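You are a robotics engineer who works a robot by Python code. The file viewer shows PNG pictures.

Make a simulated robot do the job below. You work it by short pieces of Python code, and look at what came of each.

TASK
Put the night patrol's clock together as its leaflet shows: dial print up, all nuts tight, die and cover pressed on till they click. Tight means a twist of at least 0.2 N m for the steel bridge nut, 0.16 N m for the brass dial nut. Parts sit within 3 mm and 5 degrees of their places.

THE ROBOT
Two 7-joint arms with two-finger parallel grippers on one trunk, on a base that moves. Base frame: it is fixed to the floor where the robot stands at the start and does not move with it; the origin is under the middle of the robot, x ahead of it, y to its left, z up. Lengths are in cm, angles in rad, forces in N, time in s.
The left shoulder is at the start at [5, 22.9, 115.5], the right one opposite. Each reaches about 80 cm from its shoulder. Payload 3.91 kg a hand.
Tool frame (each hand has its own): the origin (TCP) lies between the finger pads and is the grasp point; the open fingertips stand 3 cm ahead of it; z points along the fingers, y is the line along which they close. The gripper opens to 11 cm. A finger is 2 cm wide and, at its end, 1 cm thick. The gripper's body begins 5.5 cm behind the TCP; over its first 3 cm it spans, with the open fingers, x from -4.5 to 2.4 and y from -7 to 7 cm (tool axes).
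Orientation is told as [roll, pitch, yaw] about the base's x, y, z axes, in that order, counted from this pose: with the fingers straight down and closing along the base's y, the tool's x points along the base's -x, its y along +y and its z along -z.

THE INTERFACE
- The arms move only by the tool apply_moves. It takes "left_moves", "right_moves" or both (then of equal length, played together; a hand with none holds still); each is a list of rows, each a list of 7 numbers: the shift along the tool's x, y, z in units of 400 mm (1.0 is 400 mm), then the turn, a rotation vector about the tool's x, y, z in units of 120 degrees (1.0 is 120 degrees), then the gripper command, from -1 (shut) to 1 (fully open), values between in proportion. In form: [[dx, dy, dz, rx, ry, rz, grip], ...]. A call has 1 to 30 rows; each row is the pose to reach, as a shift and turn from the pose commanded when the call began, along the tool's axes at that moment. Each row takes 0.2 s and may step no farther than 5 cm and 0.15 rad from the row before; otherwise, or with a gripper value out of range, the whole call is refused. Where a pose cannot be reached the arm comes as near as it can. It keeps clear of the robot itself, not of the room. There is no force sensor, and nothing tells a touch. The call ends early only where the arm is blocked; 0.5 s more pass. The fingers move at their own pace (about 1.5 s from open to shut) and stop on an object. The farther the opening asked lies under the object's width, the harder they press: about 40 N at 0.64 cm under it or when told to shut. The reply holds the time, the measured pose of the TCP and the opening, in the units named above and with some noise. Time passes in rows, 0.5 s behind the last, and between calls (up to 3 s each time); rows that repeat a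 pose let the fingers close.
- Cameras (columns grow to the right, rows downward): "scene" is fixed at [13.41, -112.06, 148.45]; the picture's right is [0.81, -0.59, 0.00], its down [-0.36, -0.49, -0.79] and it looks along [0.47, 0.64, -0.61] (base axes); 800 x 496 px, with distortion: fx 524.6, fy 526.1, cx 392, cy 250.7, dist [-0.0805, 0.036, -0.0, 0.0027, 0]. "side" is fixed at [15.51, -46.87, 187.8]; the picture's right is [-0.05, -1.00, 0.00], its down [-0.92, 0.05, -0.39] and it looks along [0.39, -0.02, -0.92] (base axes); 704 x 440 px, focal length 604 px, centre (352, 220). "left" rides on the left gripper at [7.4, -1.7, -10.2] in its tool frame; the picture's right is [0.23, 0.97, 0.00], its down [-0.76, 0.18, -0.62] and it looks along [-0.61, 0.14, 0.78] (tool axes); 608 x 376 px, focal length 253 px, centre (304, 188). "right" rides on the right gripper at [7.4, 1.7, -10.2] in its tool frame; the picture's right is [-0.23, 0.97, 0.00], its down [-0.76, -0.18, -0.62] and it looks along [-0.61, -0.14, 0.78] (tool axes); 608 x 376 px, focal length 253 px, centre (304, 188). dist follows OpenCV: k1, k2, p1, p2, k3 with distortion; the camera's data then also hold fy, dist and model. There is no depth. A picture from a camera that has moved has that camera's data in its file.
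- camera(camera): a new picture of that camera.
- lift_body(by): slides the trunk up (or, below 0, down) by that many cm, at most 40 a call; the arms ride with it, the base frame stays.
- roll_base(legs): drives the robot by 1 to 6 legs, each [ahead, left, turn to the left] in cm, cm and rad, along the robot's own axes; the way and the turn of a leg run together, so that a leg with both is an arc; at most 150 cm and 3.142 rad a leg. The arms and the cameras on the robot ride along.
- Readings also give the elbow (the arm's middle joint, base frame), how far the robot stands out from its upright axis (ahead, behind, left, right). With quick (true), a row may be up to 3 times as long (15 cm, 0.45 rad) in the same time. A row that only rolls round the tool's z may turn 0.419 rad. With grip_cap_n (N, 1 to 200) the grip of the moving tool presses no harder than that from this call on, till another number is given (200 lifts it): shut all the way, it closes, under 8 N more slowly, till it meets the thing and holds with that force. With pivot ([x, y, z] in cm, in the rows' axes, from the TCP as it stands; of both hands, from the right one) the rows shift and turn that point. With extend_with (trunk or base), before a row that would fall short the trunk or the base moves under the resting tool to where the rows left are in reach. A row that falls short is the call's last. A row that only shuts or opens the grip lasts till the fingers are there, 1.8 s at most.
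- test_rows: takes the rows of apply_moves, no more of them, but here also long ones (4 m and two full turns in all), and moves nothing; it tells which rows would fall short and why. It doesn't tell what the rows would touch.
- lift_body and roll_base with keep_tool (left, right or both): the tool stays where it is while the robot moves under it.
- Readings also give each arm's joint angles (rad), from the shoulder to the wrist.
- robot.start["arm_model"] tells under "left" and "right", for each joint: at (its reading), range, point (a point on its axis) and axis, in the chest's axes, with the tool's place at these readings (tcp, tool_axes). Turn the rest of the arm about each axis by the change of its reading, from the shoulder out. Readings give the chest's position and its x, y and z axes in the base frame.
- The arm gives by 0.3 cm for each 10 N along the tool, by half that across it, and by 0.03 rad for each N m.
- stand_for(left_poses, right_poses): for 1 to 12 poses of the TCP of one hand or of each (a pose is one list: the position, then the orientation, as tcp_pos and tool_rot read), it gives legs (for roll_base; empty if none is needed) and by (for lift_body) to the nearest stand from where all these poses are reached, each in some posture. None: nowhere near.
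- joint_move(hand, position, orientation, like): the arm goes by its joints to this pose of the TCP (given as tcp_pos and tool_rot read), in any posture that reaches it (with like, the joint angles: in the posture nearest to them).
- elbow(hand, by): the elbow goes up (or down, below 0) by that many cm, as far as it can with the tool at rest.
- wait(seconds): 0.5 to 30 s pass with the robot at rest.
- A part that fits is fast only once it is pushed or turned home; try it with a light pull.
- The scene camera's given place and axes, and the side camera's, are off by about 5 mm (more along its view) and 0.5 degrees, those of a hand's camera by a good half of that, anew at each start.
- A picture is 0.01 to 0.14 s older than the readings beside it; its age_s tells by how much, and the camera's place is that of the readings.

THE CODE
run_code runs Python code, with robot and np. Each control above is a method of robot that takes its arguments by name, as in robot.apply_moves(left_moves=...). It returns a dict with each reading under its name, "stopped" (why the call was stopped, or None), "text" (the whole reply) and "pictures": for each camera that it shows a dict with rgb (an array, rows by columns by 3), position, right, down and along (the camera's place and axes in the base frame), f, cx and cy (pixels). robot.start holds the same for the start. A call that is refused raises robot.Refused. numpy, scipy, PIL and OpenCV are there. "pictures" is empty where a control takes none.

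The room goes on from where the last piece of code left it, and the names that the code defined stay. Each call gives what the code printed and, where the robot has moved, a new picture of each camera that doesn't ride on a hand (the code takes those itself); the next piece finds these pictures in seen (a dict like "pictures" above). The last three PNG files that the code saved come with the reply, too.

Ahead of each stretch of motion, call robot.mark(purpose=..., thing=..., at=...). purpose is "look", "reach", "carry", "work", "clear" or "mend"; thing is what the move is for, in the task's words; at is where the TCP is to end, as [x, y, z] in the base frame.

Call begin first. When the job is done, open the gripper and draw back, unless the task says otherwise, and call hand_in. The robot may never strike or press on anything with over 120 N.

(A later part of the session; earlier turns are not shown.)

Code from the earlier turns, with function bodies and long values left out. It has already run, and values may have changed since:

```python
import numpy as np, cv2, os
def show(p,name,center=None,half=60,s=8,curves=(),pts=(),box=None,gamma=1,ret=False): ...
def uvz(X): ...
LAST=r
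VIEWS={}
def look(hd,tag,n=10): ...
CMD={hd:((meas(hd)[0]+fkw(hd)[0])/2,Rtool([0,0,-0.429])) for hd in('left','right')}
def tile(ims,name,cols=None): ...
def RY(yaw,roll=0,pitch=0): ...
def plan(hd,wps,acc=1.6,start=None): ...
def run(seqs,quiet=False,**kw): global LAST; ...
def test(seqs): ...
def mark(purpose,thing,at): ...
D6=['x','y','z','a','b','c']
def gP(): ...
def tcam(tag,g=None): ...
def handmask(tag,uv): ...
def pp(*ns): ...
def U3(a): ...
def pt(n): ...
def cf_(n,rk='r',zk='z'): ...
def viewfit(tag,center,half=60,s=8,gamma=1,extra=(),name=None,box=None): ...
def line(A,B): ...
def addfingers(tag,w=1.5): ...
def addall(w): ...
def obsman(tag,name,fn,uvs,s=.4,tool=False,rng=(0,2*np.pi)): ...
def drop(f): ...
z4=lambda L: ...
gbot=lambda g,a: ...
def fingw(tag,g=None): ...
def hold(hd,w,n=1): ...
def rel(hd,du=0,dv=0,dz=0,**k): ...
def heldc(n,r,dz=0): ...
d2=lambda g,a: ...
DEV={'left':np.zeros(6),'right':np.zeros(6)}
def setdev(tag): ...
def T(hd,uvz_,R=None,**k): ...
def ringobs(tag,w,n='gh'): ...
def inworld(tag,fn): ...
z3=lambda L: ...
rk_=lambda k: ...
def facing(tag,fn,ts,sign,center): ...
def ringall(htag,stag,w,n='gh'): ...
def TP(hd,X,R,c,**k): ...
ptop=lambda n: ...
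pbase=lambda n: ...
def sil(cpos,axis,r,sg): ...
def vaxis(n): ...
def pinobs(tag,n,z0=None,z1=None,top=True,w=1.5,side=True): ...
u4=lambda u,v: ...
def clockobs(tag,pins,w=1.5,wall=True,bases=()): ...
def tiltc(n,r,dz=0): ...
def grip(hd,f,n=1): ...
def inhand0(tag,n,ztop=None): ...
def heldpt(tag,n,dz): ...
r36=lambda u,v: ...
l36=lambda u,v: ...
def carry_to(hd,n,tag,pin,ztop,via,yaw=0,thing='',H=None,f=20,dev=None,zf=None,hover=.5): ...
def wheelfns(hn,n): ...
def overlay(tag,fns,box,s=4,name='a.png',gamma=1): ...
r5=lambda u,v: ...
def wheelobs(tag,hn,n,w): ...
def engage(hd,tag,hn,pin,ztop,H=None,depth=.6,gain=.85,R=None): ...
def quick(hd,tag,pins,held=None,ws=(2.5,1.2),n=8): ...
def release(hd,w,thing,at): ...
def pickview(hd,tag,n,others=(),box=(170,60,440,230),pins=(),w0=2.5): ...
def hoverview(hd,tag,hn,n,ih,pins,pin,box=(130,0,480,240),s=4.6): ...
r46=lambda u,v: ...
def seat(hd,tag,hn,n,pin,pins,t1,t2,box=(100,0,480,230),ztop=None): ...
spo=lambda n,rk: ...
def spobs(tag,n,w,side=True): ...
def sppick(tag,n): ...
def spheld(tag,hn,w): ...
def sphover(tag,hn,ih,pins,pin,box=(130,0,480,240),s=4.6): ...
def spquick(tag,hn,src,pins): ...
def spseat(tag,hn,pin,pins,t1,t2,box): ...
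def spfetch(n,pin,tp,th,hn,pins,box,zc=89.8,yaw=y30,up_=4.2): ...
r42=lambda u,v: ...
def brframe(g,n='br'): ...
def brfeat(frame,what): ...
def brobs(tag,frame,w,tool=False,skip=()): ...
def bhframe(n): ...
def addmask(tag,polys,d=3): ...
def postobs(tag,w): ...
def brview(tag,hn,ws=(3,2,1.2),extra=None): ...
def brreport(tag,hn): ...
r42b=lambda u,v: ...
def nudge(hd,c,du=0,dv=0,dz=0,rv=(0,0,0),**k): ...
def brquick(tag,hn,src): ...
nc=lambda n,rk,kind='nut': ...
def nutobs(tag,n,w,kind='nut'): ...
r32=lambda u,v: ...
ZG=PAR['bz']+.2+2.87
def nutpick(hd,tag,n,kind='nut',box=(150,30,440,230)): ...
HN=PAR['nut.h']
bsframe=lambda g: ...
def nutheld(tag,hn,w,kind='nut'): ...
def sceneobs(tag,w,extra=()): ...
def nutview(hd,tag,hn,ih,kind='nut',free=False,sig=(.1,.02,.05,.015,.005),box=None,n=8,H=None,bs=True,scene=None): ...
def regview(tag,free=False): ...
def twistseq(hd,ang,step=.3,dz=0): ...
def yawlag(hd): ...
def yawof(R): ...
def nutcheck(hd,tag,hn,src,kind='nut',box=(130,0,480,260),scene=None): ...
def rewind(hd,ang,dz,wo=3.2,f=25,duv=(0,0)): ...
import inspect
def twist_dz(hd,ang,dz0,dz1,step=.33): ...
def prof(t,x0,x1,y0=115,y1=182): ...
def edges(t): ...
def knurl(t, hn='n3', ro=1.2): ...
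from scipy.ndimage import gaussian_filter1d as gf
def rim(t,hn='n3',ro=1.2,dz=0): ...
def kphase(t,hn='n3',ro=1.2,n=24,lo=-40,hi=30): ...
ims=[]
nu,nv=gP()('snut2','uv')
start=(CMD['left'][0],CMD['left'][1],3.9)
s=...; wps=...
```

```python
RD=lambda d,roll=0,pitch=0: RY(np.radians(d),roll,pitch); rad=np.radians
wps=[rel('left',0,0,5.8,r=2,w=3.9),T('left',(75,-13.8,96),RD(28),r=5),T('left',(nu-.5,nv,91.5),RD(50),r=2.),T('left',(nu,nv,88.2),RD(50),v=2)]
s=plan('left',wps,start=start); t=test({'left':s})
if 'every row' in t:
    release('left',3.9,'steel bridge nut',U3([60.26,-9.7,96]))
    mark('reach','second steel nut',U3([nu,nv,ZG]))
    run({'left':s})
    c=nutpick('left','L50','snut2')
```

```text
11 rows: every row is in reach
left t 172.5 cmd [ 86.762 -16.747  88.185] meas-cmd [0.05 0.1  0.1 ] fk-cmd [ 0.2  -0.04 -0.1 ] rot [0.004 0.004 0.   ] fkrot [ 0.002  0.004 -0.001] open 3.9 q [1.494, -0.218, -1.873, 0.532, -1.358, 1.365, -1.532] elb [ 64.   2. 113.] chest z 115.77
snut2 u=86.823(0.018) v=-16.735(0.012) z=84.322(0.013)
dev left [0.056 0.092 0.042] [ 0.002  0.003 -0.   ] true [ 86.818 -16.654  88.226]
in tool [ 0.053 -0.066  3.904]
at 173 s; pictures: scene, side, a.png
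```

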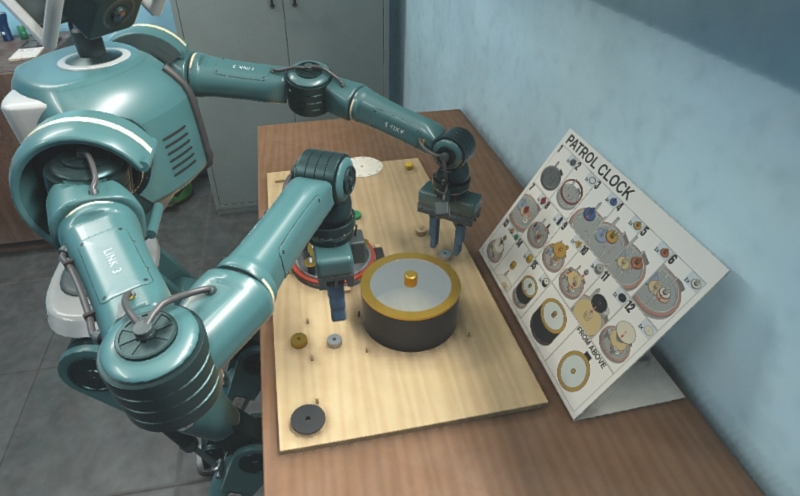

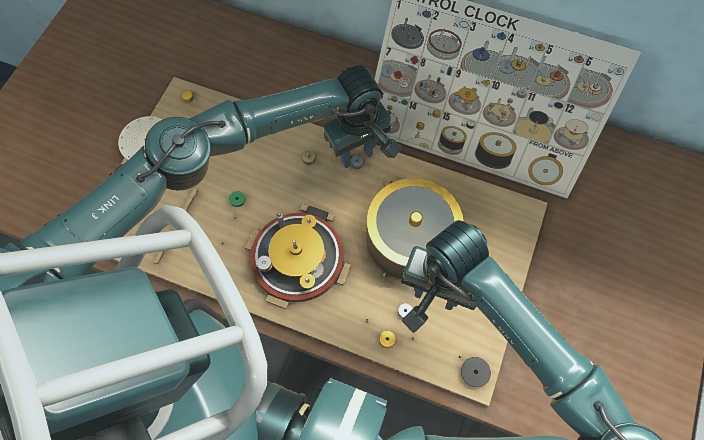

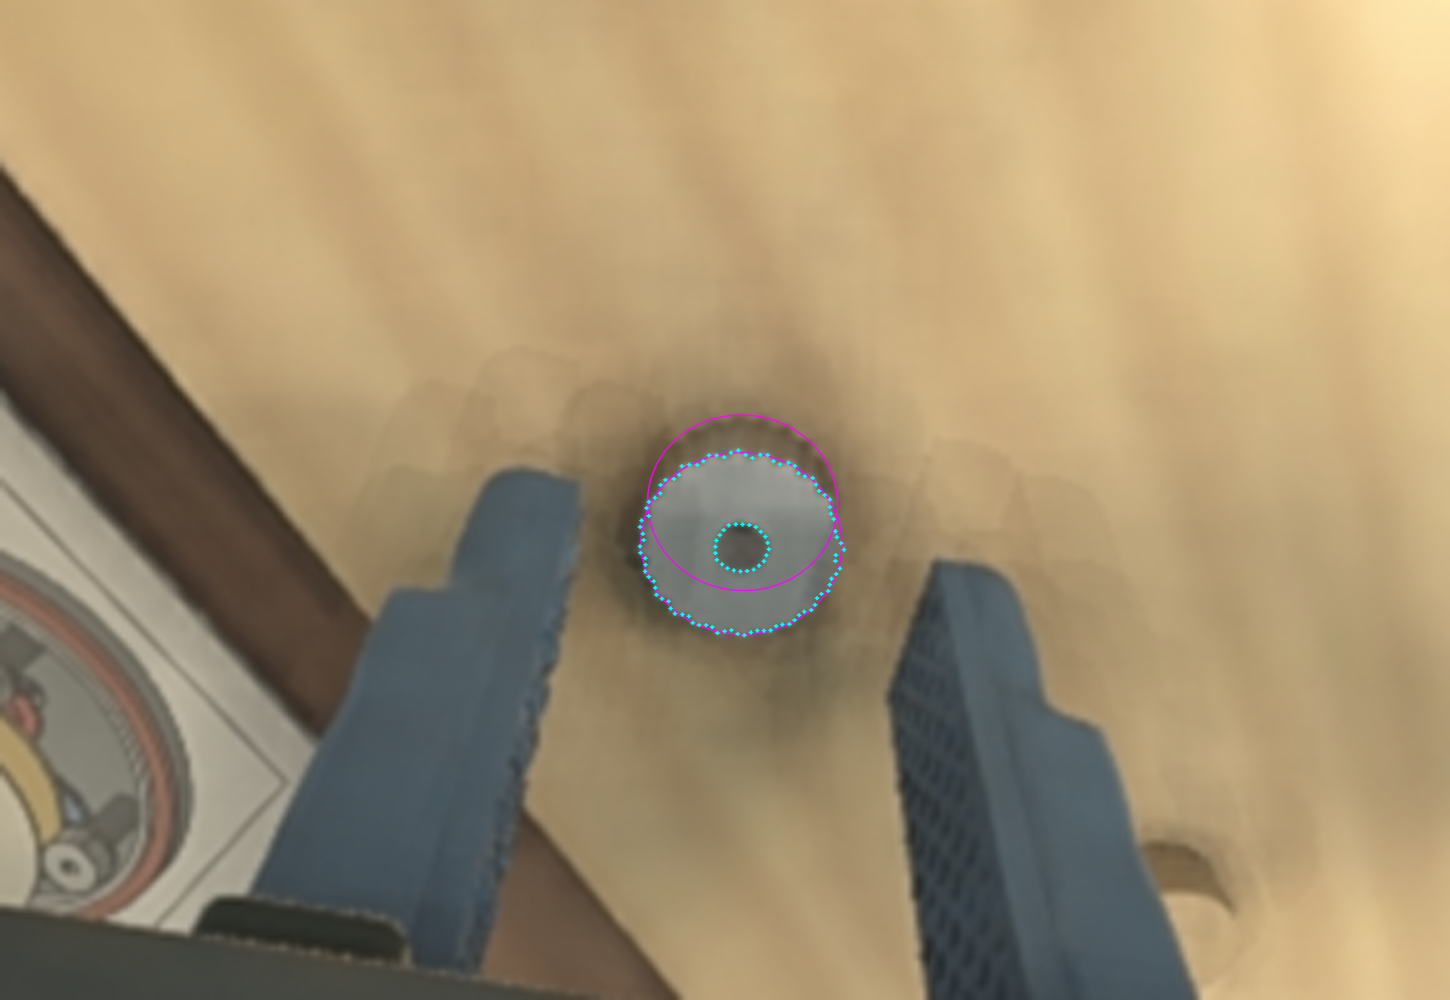

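```python
nu,nv=gP()('snut2','uv')
run({'left':plan('left',[T('left',(nu,nv,ZG),RD(50),v=1.2)])})
c=nutpick('left','L51','snut2')
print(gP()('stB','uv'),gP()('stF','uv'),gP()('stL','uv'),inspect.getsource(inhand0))
```

```text
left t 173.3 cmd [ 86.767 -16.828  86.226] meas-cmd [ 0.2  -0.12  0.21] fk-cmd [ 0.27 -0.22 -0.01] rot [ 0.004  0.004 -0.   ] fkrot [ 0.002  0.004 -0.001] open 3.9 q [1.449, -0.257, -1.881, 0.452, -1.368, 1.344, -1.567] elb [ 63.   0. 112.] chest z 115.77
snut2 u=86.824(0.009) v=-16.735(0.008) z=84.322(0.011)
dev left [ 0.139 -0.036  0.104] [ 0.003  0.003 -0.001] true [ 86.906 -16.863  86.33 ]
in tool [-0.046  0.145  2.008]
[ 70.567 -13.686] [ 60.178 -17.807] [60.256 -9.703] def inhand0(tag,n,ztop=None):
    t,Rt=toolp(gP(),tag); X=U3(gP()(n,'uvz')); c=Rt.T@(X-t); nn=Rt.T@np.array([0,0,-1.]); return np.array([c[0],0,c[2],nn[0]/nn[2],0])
at 173 s; pictures: scene, side, a.png
```

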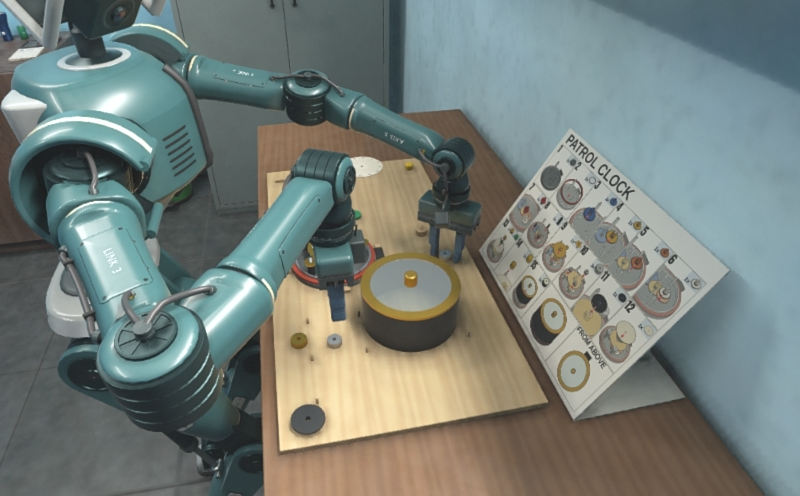

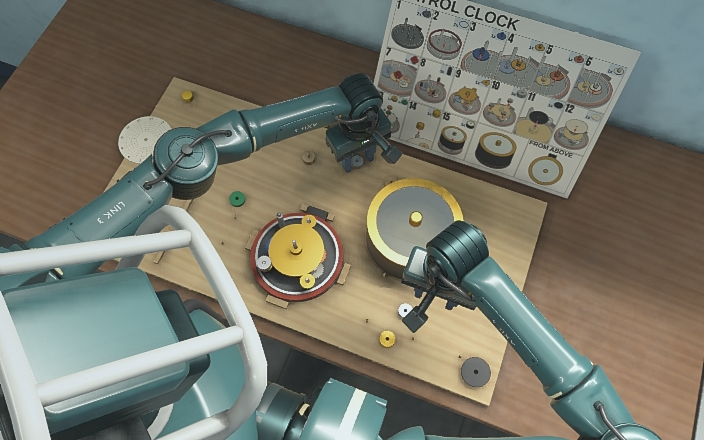

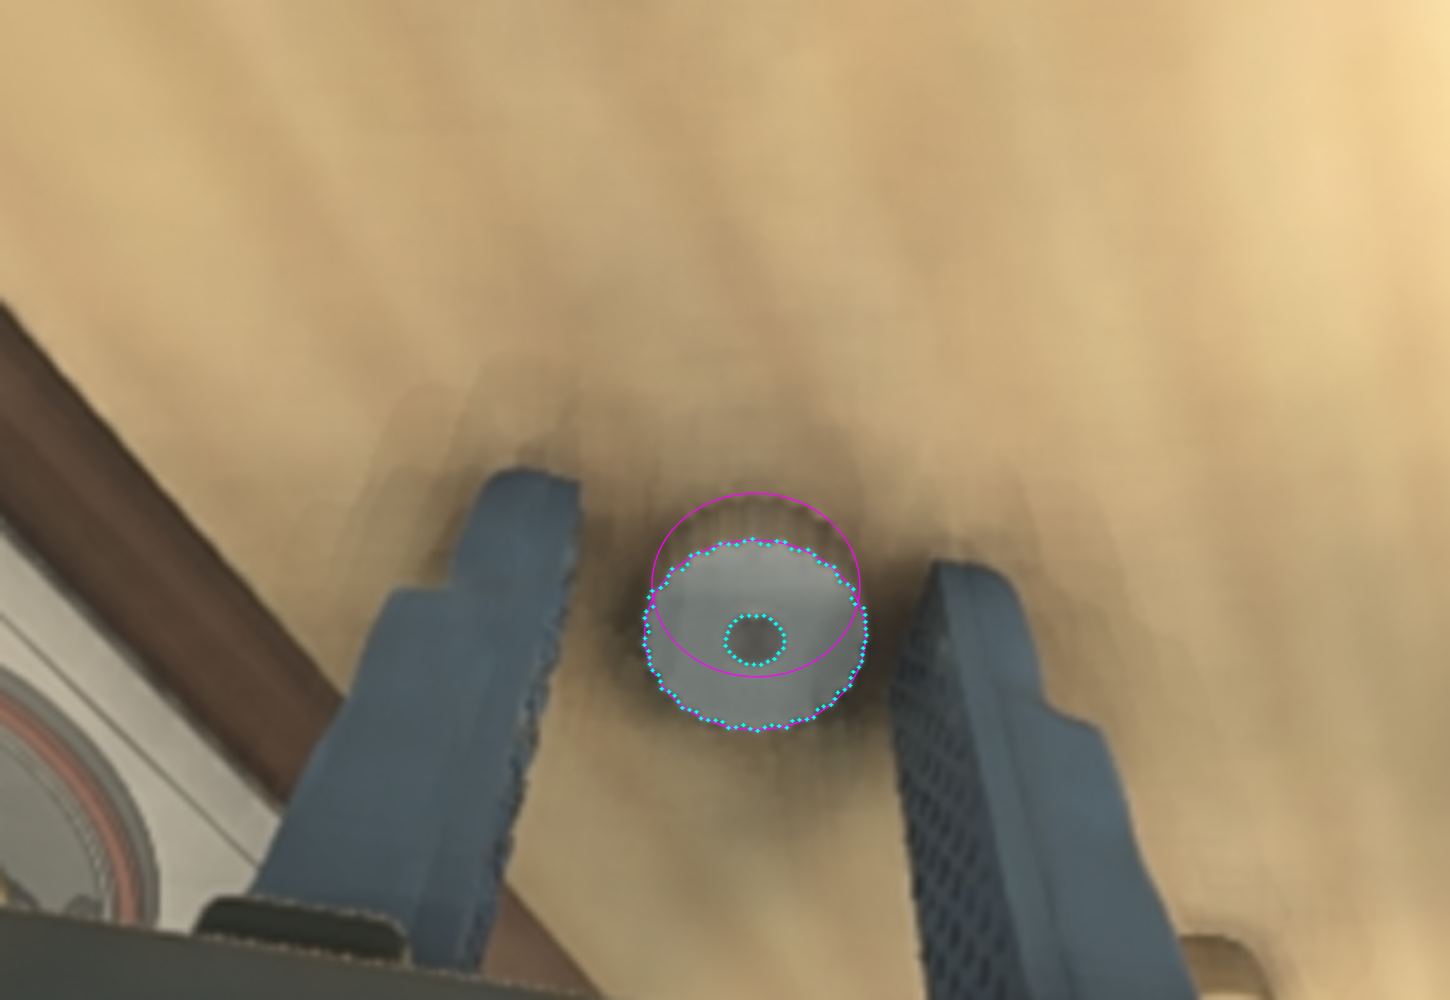

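```python
ih=carry_to('left','snut2','L51','stB',88.38,[(86.3,-16.6,87.5,rad(52),dict(r=2.5)),(72.5,-14,91.3,rad(100),dict(r=2))],yaw=rad(104),thing='second steel nut',H=HN,f=25,zf=87.34)
X=nutview('left','L52','n4',ih,box=(130,0,480,260)); print(gP()('stB','uv'))
```

```text
inhand [-0.046  0.     2.008 -0.     0.   ]
left t 174.5 cmd [ 86.767 -16.828  86.226] meas-cmd [ 0.16 -0.08  0.18] fk-cmd [ 0.29 -0.06 -0.05] rot [-0.002 -0.002 -0.004] fkrot [ 0.    -0.004 -0.002] open 2.38 q [1.454, -0.241, -1.885, 0.485, -1.374, 1.333, -1.55] elb [ 63.   1. 112.] chest z 115.77
left t 177.1 cmd [ 70.528 -13.742  91.998] meas-cmd [ 0.03 -0.08  0.04] fk-cmd [ 0.14  0.02 -0.13] rot [ 0.002  0.    -0.001] fkrot [ 0.001  0.001 -0.001] open 2.38 q [1.777, 0.171, -1.963, 1.667, -1.389, 1.203, 0.093] elb [ 64.  14. 122.] chest z 115.75
n4 x=-0.070(0.028) y=-0.012(0.009) z=2.018(0.045) a=0.002(0.014) b=-0.000(0.005)
dev left [ 0.115 -0.104 -0.109] [ 0.001  0.    -0.001] true [ 70.643 -13.845  91.89 ]
bottom [ 70.638 -13.775  88.746]
[ 70.567 -13.686]
at 177 s; pictures: scene, side, a.png
```

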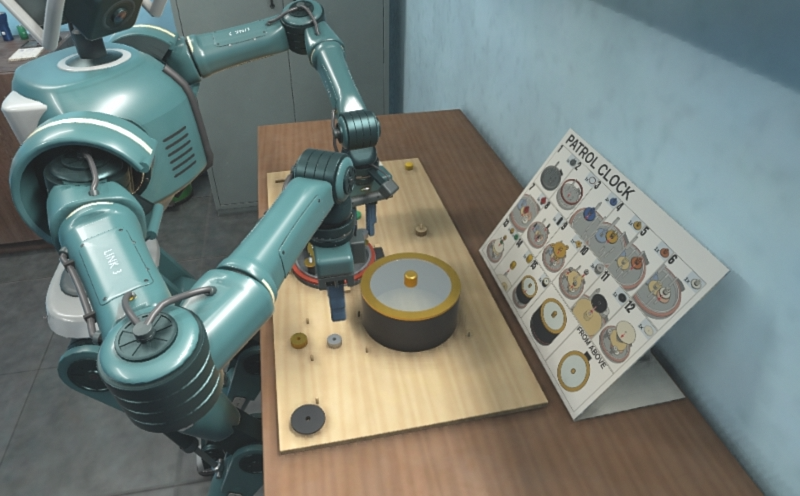

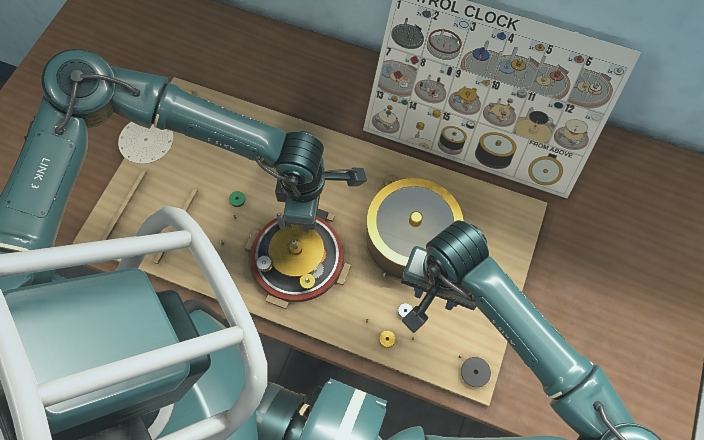

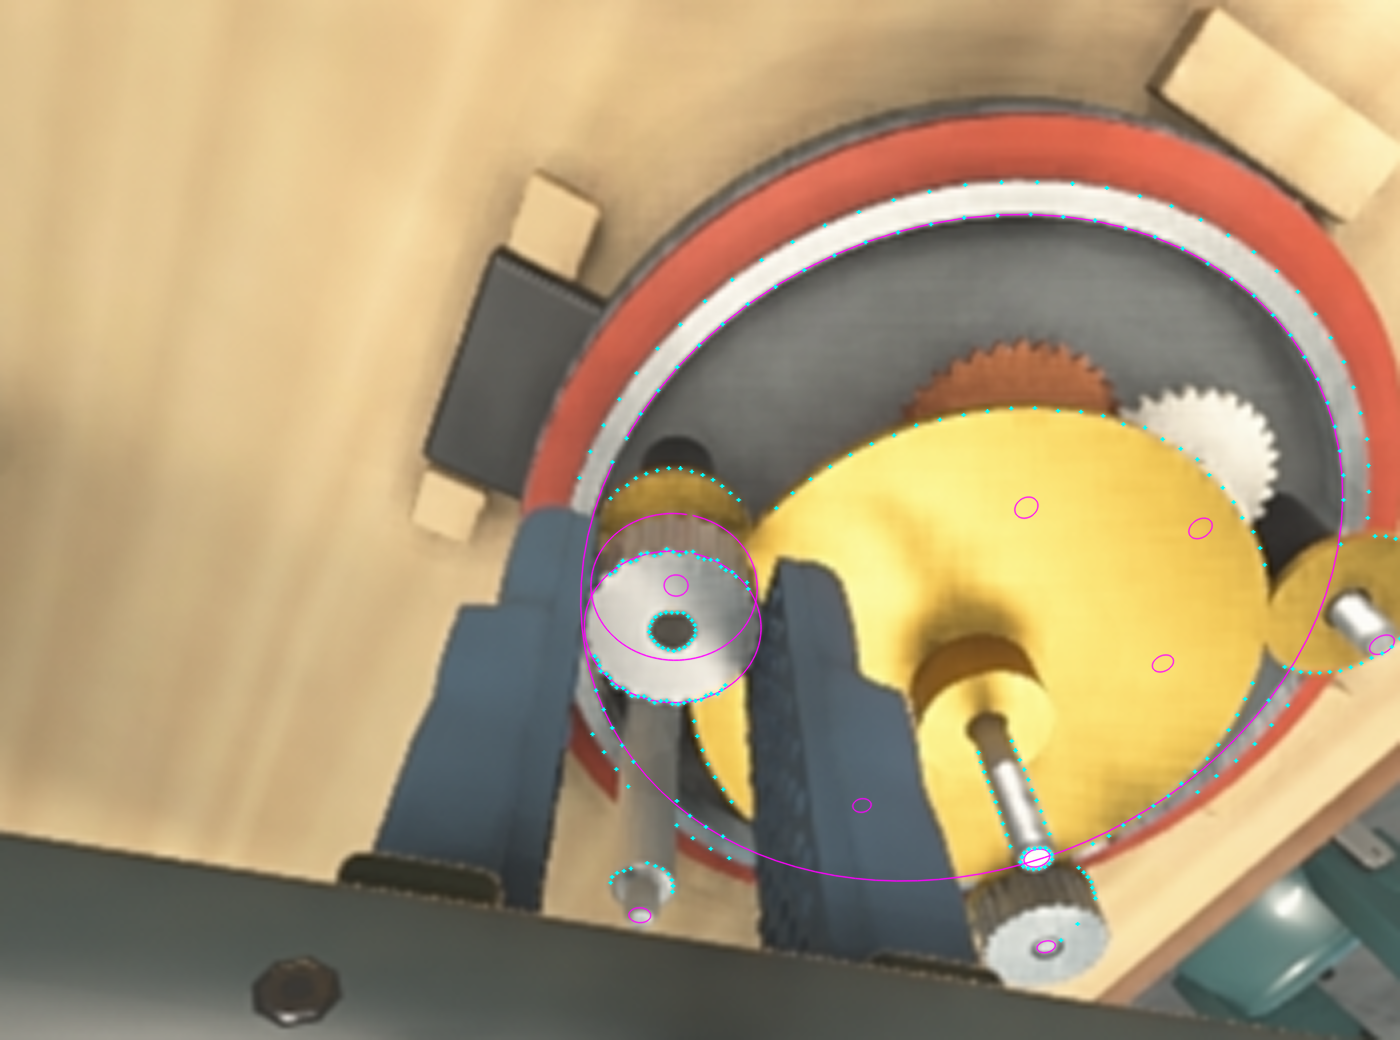

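```python
engage('left','L52','n4','stB',88.38,H=HN,depth=.85)
X=nutcheck('left','L53','n5','n4'); edges('L53')
```

```text
corr [-0.06   0.076]
left t 178.2 cmd [ 70.468 -13.666  90.782] meas-cmd [ 0.13 -0.01  0.05] fk-cmd [0.15 0.02 0.08] rot [ 0.001  0.    -0.003] fkrot [ 0.     0.001 -0.002] open 2.38 q [1.759, 0.169, -1.976, 1.665, -1.408, 1.187, 0.096] elb [ 65.  14. 121.] chest z 115.76
n5 x=-0.062(0.022) y=-0.014(0.008) z=2.023(0.035) a=0.003(0.028) b=-0.000(0.010)
dev left [ 0.099 -0.067  0.096] [ 0.     0.    -0.003] true [ 70.568 -13.733  90.878]
bottom [ 70.568 -13.673  87.73 ]
yaw 104.0 lag [-0.003 -0.002] TCP z 90.845
L53 121.45(77) 128.55(20) 137.30(40) 151.80(-78) 155.65(-46) 161.80(138) 175.50(-142) 177.65(26)
at 178 s; pictures: scene, side, a.png
```

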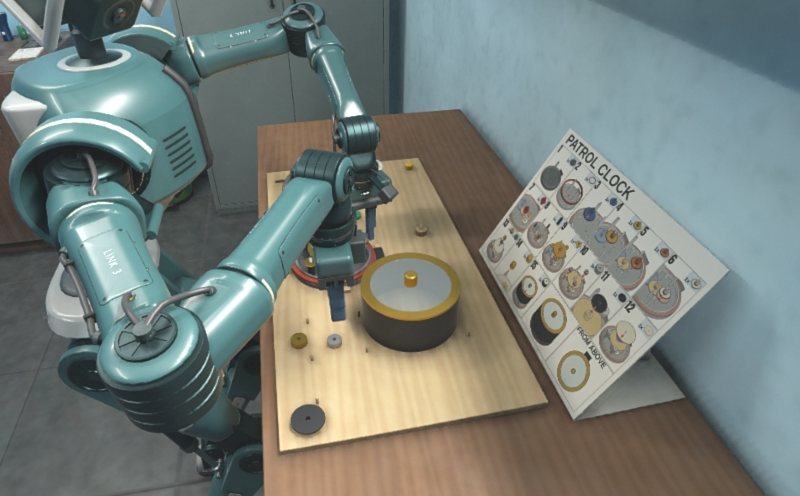

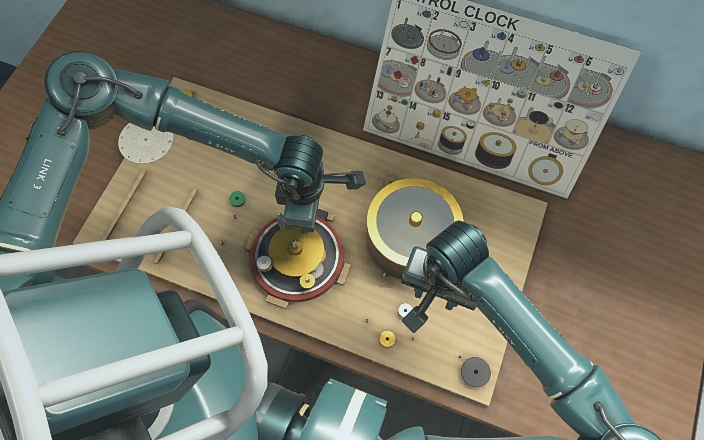

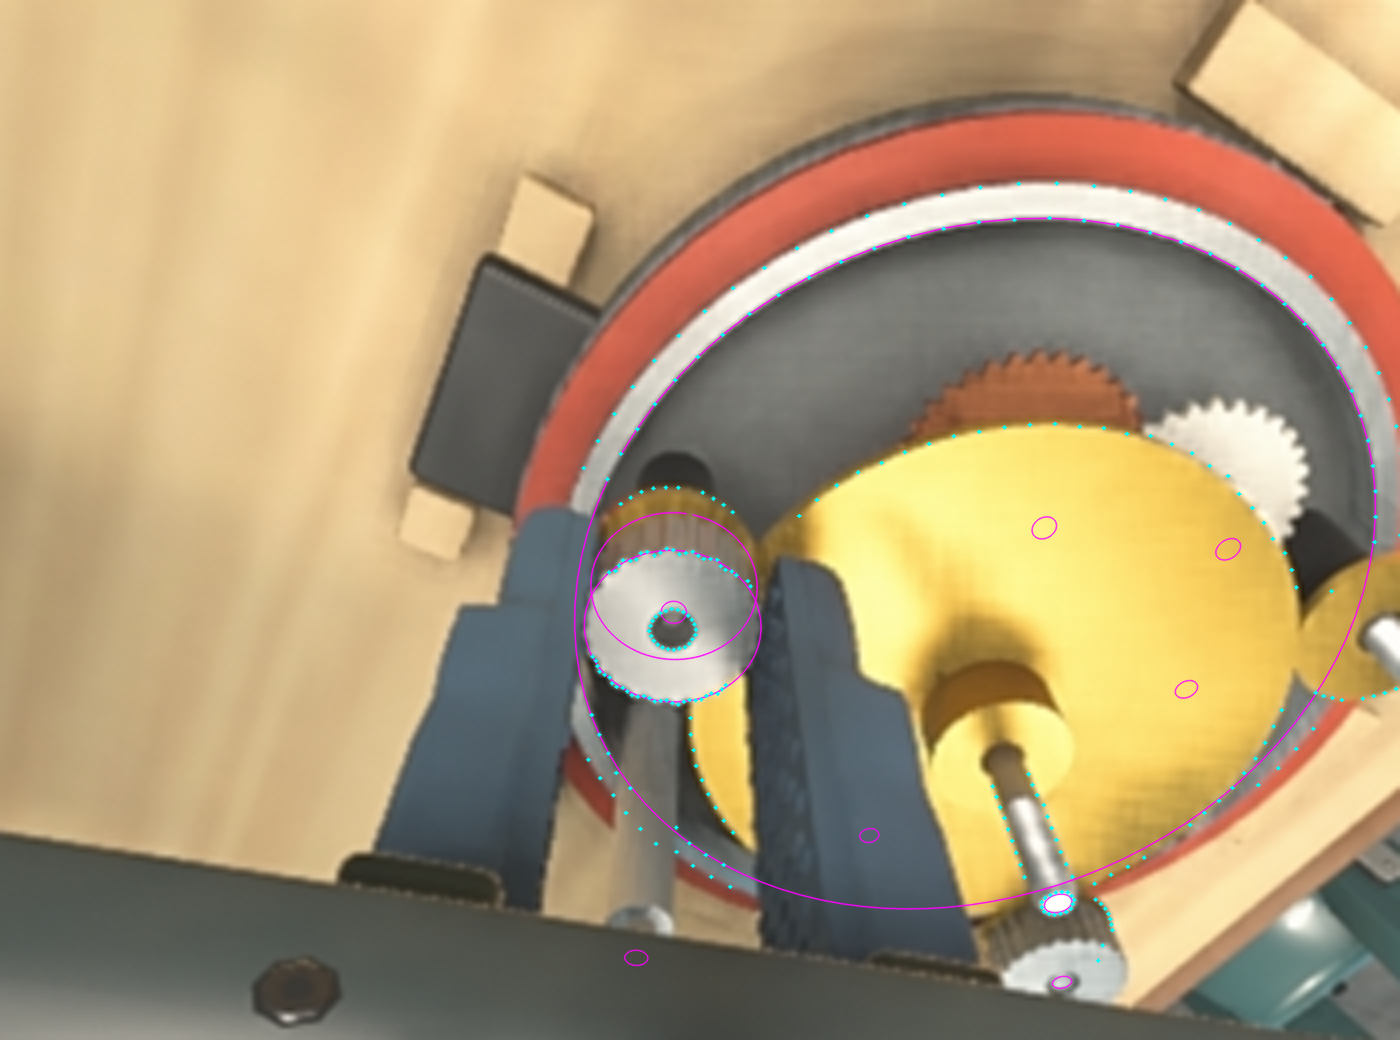

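```python
mark('work','second steel nut',U3([70.57,-13.69,90.5]))
def q7(hd): return LAST[hd+'_joints'][6] if hd+'_joints' in LAST else None
print([k for k in LAST])
run({'left':twist_dz('left',rad(171),0,.05)}); print(yawlag('left')); look('left','L54a',6); edges('L54a')
tg=['L53','L54a']
rewind('left',rad(333),.14,duv=(0,.04)); grip('left',25)
run({'left':twist_dz('left',rad(333),.06,.09)}); print(yawlag('left')); look('left','L54b',6); edges('L54b'); tg.append('L54b')
ims=[show(VIEWS[t],None,box=(262,108,336,192),s=6,ret=True)[0] for t in tg]; tile(ims,'a.png',3)
```

```text
['stopped', 'text', 'time_s', 'left_tcp_pos', 'left_tool_rot', 'left_opening', 'left_joint angles', 'left_elbow', 'right_tcp_pos', 'right_tool_rot', 'right_opening', 'right_joint angles', 'right_elbow', "left joints allow a turn about the tool's z of", 'trunk travel left (down, up)', 'robot x, y, heading', 'stands out', 'chest position', 'chest axes', 'pictures']
left t 180.8 cmd [ 70.468 -13.666  90.732] meas-cmd [ 0.07 -0.01  0.04] fk-cmd [0.05 0.11 0.11] rot [ 0.003  0.001 -0.004] fkrot [ 0.004  0.001 -0.004] open 2.42 q [1.656, 0.202, -1.871, 1.662, -1.508, 1.285, -2.878] elb [ 65.  15. 118.] chest z 116.2
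[-0.004 -0.004]
L54a 123.40(49) 125.30(-17) 128.35(31) 137.25(116) 156.60(-183) 158.60(18) 161.45(168) 175.45(-57)
left t 184.9 cmd [ 70.468 -13.626  90.872] meas-cmd [ 0.03 -0.01  0.07] fk-cmd [0.2  0.12 0.04] rot [-0.002 -0.002  0.005] fkrot [-0.001 -0.     0.006] open 3.2 q [1.925, 0.084, -2.173, 1.669, -1.215, 1.0, 2.876] elb [ 64.  11. 125.] chest z 115.78
left t 185.8 cmd [ 70.468 -13.626  90.872] meas-cmd [ 0.16  0.12 -0.09] fk-cmd [ 0.12  0.12 -0.06] rot [-0.     0.002 -0.002] fkrot [ 0.     0.003 -0.002] open 2.39 q [1.922, 0.084, -2.173, 1.669, -1.215, 1.0, 2.868] elb [ 64.  11. 125.] chest z 115.78
left t 190.0 cmd [ 70.468 -13.626  90.722] meas-cmd [0.15 0.12 0.01] fk-cmd [ 0.16  0.09 -0.02] rot [ 0.003  0.    -0.002] fkrot [0.003 0.001 0.   ] open 2.38 q [1.669, 0.201, -1.878, 1.663, -1.496, 1.279, -2.876] elb [ 65.  15. 118.] chest z 115.83
[-0.002  0.   ]
L54b 124.45(45) 126.40(-20) 128.45(32) 137.35(141) 157.60(-180) 159.60(16) 162.30(161) 175.60(-53)
at 190 s; pictures: scene, side, a.png
```

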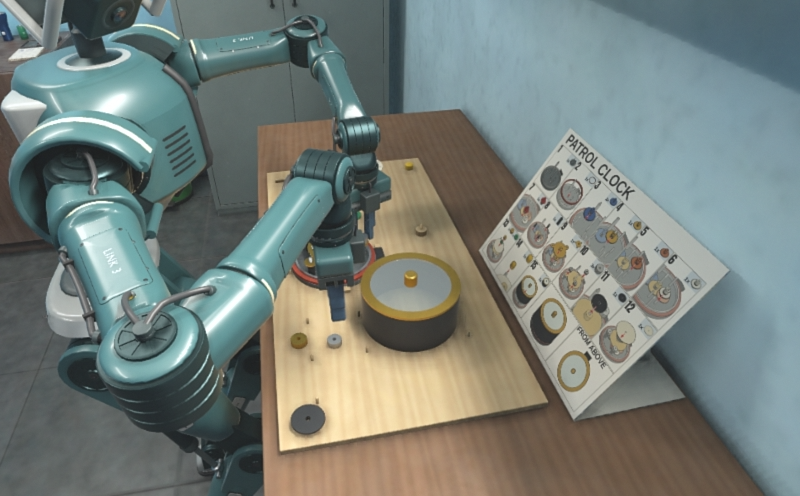

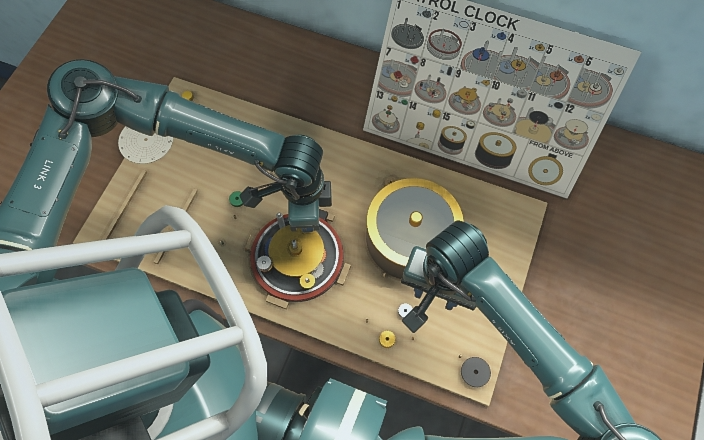

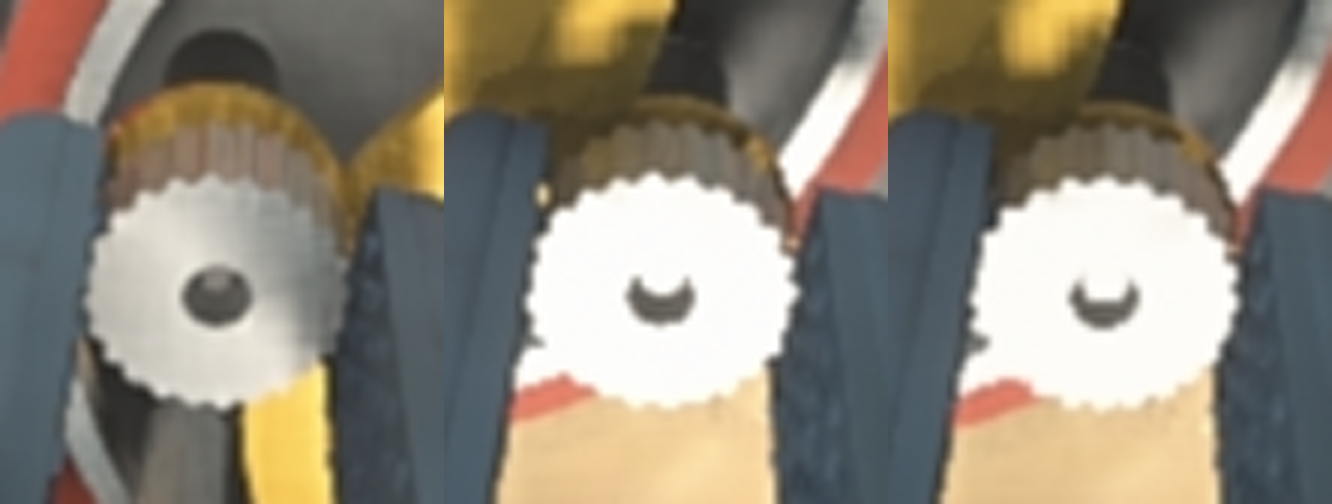

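```python
tg=[]
for i,f in enumerate((25,25,40)):
    rewind('left',rad(333),.04); grip('left',f)
    run({'left':twist_dz('left',rad(333),.04,.09)}); print(yawlag('left')); tg.append('L55'+'abc'[i]); look('left',tg[-1],6); edges(tg[-1]); kphase(tg[-1],'n5')
    if yawlag('left').mean()>.005: break
ims=[show(VIEWS[t],None,box=(262,108,336,192),s=6,ret=True)[0] for t in tg]; tile(ims,'a.png',3)
```

```text
left t 194.3 cmd [ 70.468 -13.626  90.762] meas-cmd [ 0.19  0.12 -0.07] fk-cmd [-0.02 -0.01 -0.13] rot [ 0.001 -0.005 -0.001] fkrot [ 0.001 -0.003 -0.   ] open 3.2 q [1.913, 0.084, -2.169, 1.669, -1.232, 1.004, 2.88] elb [ 64.  11. 125.] chest z 115.83
left t 195.0 cmd [ 70.468 -13.626  90.762] meas-cmd [ 0.16  0.11 -0.06] fk-cmd [-0.02 -0.01 -0.13] rot [ 0.002 -0.002  0.003] fkrot [ 0.001 -0.003  0.003] open 2.32 q [1.913, 0.084, -2.169, 1.669, -1.232, 1.004, 2.883] elb [ 64.  11. 125.] chest z 115.83
left t 199.2 cmd [ 70.468 -13.626  90.632] meas-cmd [ 0.04  0.08 -0.01] fk-cmd [-0.04  0.   -0.08] rot [-0.     0.003 -0.005] fkrot [ 0.002  0.005 -0.003] open 2.31 q [1.663, 0.202, -1.883, 1.663, -1.499, 1.271, -2.88] elb [ 65.  15. 118.] chest z 116.05
[-0.005 -0.003]
L55a 117.75(-17) 125.20(44) 126.85(-23) 128.70(30) 137.40(131) 158.60(-182) 162.30(165) 175.45(-56)
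L55a 24.6@7.1 2.1@7.4
left t 203.4 cmd [ 70.468 -13.626  90.672] meas-cmd [ 0.06  0.07 -0.09] fk-cmd [0.1  0.04 0.02] rot [0.002 0.001 0.006] fkrot [ 0.    -0.     0.005] open 3.21 q [1.904, 0.091, -2.157, 1.665, -1.239, 1.016, 2.883] elb [ 64.  11. 125.] chest z 115.82
left t 204.2 cmd [ 70.468 -13.626  90.672] meas-cmd [ 0.01  0.08 -0.1 ] fk-cmd [-0.    0.06 -0.01] rot [-0.001 -0.     0.001] fkrot [ 0.002  0.003 -0.   ] open 2.34 q [1.902, 0.093, -2.155, 1.667, -1.239, 1.018, 2.878] elb [ 64.  11. 125.] chest z 115.82
left t 208.4 cmd [ 70.468 -13.626  90.542] meas-cmd [0.07 0.   0.09] fk-cmd [ 0.12 -0.09 -0.01] rot [-0.005  0.001 -0.004] fkrot [-0.004 -0.    -0.004] open 2.31 q [1.662, 0.204, -1.878, 1.667, -1.508, 1.271, -2.876] elb [ 65.  15. 118.] chest z 115.92
[-0.004 -0.004]
L55b 117.60(-24) 124.35(51) 127.45(19) 135.45(158) 150.40(-86) 151.75(72) 158.40(-164) 160.50(173) 174.30(-52)
L55b 2.0@5.6 6.8@4.1
left t 212.7 cmd [ 70.468 -13.626  90.582] meas-cmd [0.08 0.07 0.02] fk-cmd [ 0.16  0.06 -0.04] rot [ 0.003 -0.003  0.003] fkrot [ 0.001 -0.004  0.003] open 3.2 q [1.894, 0.091, -2.157, 1.665, -1.255, 1.016, 2.89] elb [ 64.  11. 125.] chest z 116.04
left t 213.3 cmd [ 70.468 -13.626  90.582] meas-cmd [ 0.02  0.09 -0.  ] fk-cmd [ 0.09  0.06 -0.03] rot [ 0.004 -0.002  0.002] fkrot [ 0.002 -0.001  0.005] open 2.37 q [1.892, 0.093, -2.155, 1.665, -1.253, 1.018, 2.889] elb [ 64.  11. 125.] chest z 116.04
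left t 217.5 cmd [ 70.468 -13.626  90.452] meas-cmd [ 0.14 -0.07 -0.  ] fk-cmd [ 0.14 -0.08  0.01] rot [-0.002  0.006  0.01 ] fkrot [-0.001  0.005  0.008] open 2.38 q [1.655, 0.202, -1.876, 1.658, -1.506, 1.274, -2.871] elb [ 65.  15. 118.] chest z 116.02
[0.01  0.008]
L55c 117.20(-43) 124.65(36) 127.60(15) 135.55(145) 151.00(-131) 152.55(185) 153.85(-21) 157.20(29) 158.60(-199) 160.55(185) 174.50(-55)
L55c 0.0@4.0 8.6@-0.2
at 217 s; pictures: scene, side, a.png
```

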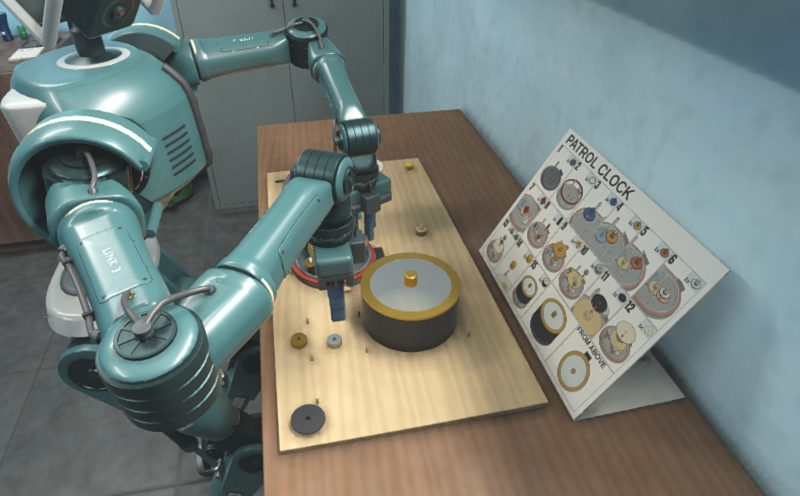

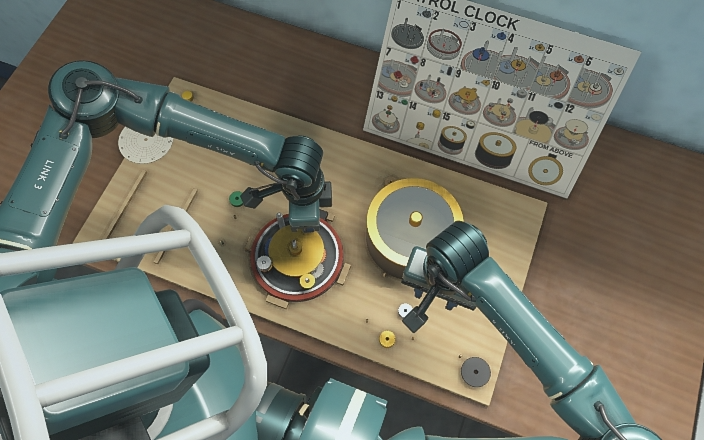

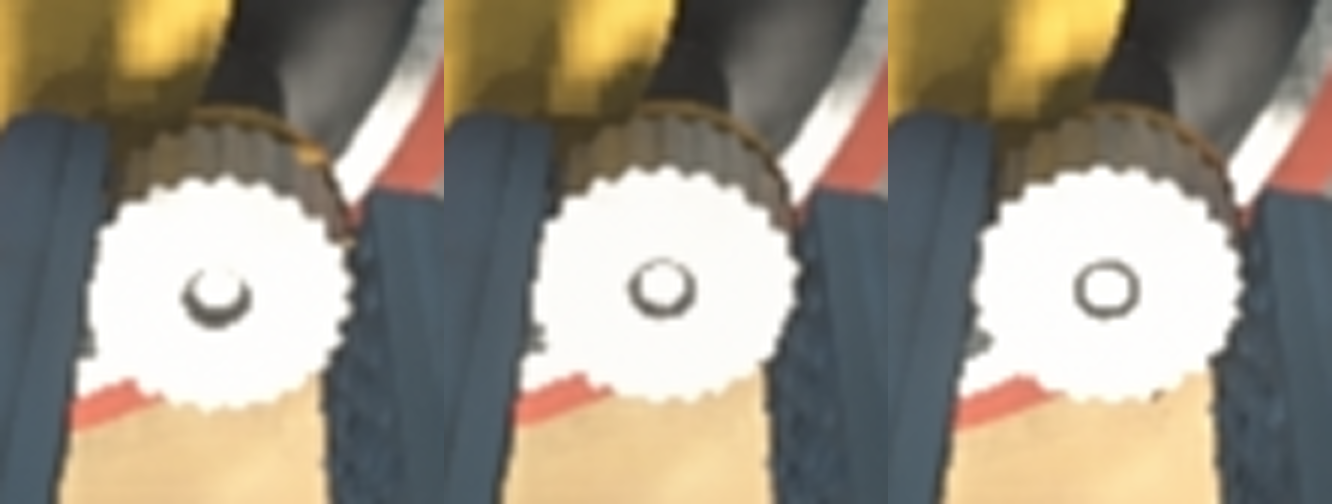

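```python
du,dv=gP()('dial2','uv'); nu,nv=gP()('snut3','uv'); print(du,dv,nu,nv)
DEV['left']=gP()('oleft',D6); DEV['right']=gP()('oright',D6)
sl=plan('left',[rel('left',0,0,5.8,r=2.5,w=3.9),T('left',(72,2,96.5),RD(-35),r=6,w=11),T('left',(du-2.3,dv,93),RD(0),r=2),T('left',(du-2.3,dv,89.5),RD(0),v=2)],start=(CMD['left'][0],CMD['left'][1],3.9))
sr=plan('right',[T('right',(nu,nv,92.5),RD(0),r=2,w=3.9,v=1.5),T('right',(nu,nv,88.2),RD(0),v=1.2)])
t=test({'left':sl,'right':sr})
if 'fall short' not in t:
    release('left',3.9,'second steel nut',U3([du-2.3,dv,89.5]))
    mark('reach','third steel nut',U3([nu,nv,ZG]))
    run({'left':sl,'right':sr})
    c=nutpick('right','R20','snut3',box=(120,10,480,260))
```

```text
76.53035104424542 24.288806316602535 62.32244056677174 -35.3496669268155
14 rows: every row is in reach
left t 221.2 cmd [74.18  24.278 89.485] meas-cmd [ 0.13  0.11 -0.  ] fk-cmd [ 0.22  0.02 -0.01] rot [-0.002 -0.001  0.   ] fkrot [-0.001 -0.002  0.001] open 11.0 q [1.737, 1.131, -2.021, 1.702, -1.539, 1.262, -2.592] elb [ 49.  38. 117.] chest z 115.84
right t 221.2 cmd [ 62.372 -35.338  88.21 ] meas-cmd [ 0.09  0.06 -0.04] fk-cmd [ 0.07  0.08 -0.09] rot [-0.001  0.003  0.   ] fkrot [-0.001  0.001  0.001] open 3.92 q [1.199, 1.089, -1.489, 2.262, -1.861, 1.492, -1.962] elb [ 49. -62. 111.] chest z 115.84
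snut3 u=62.324(0.010) v=-35.349(0.010) z=84.319(0.014)
dev right [ 0.034  0.026 -0.039] [-0.001  0.001  0.001] true [ 62.406 -35.312  88.171]
in tool [ 0.076 -0.029  3.852]
at 221 s; pictures: scene, side, a.png
```

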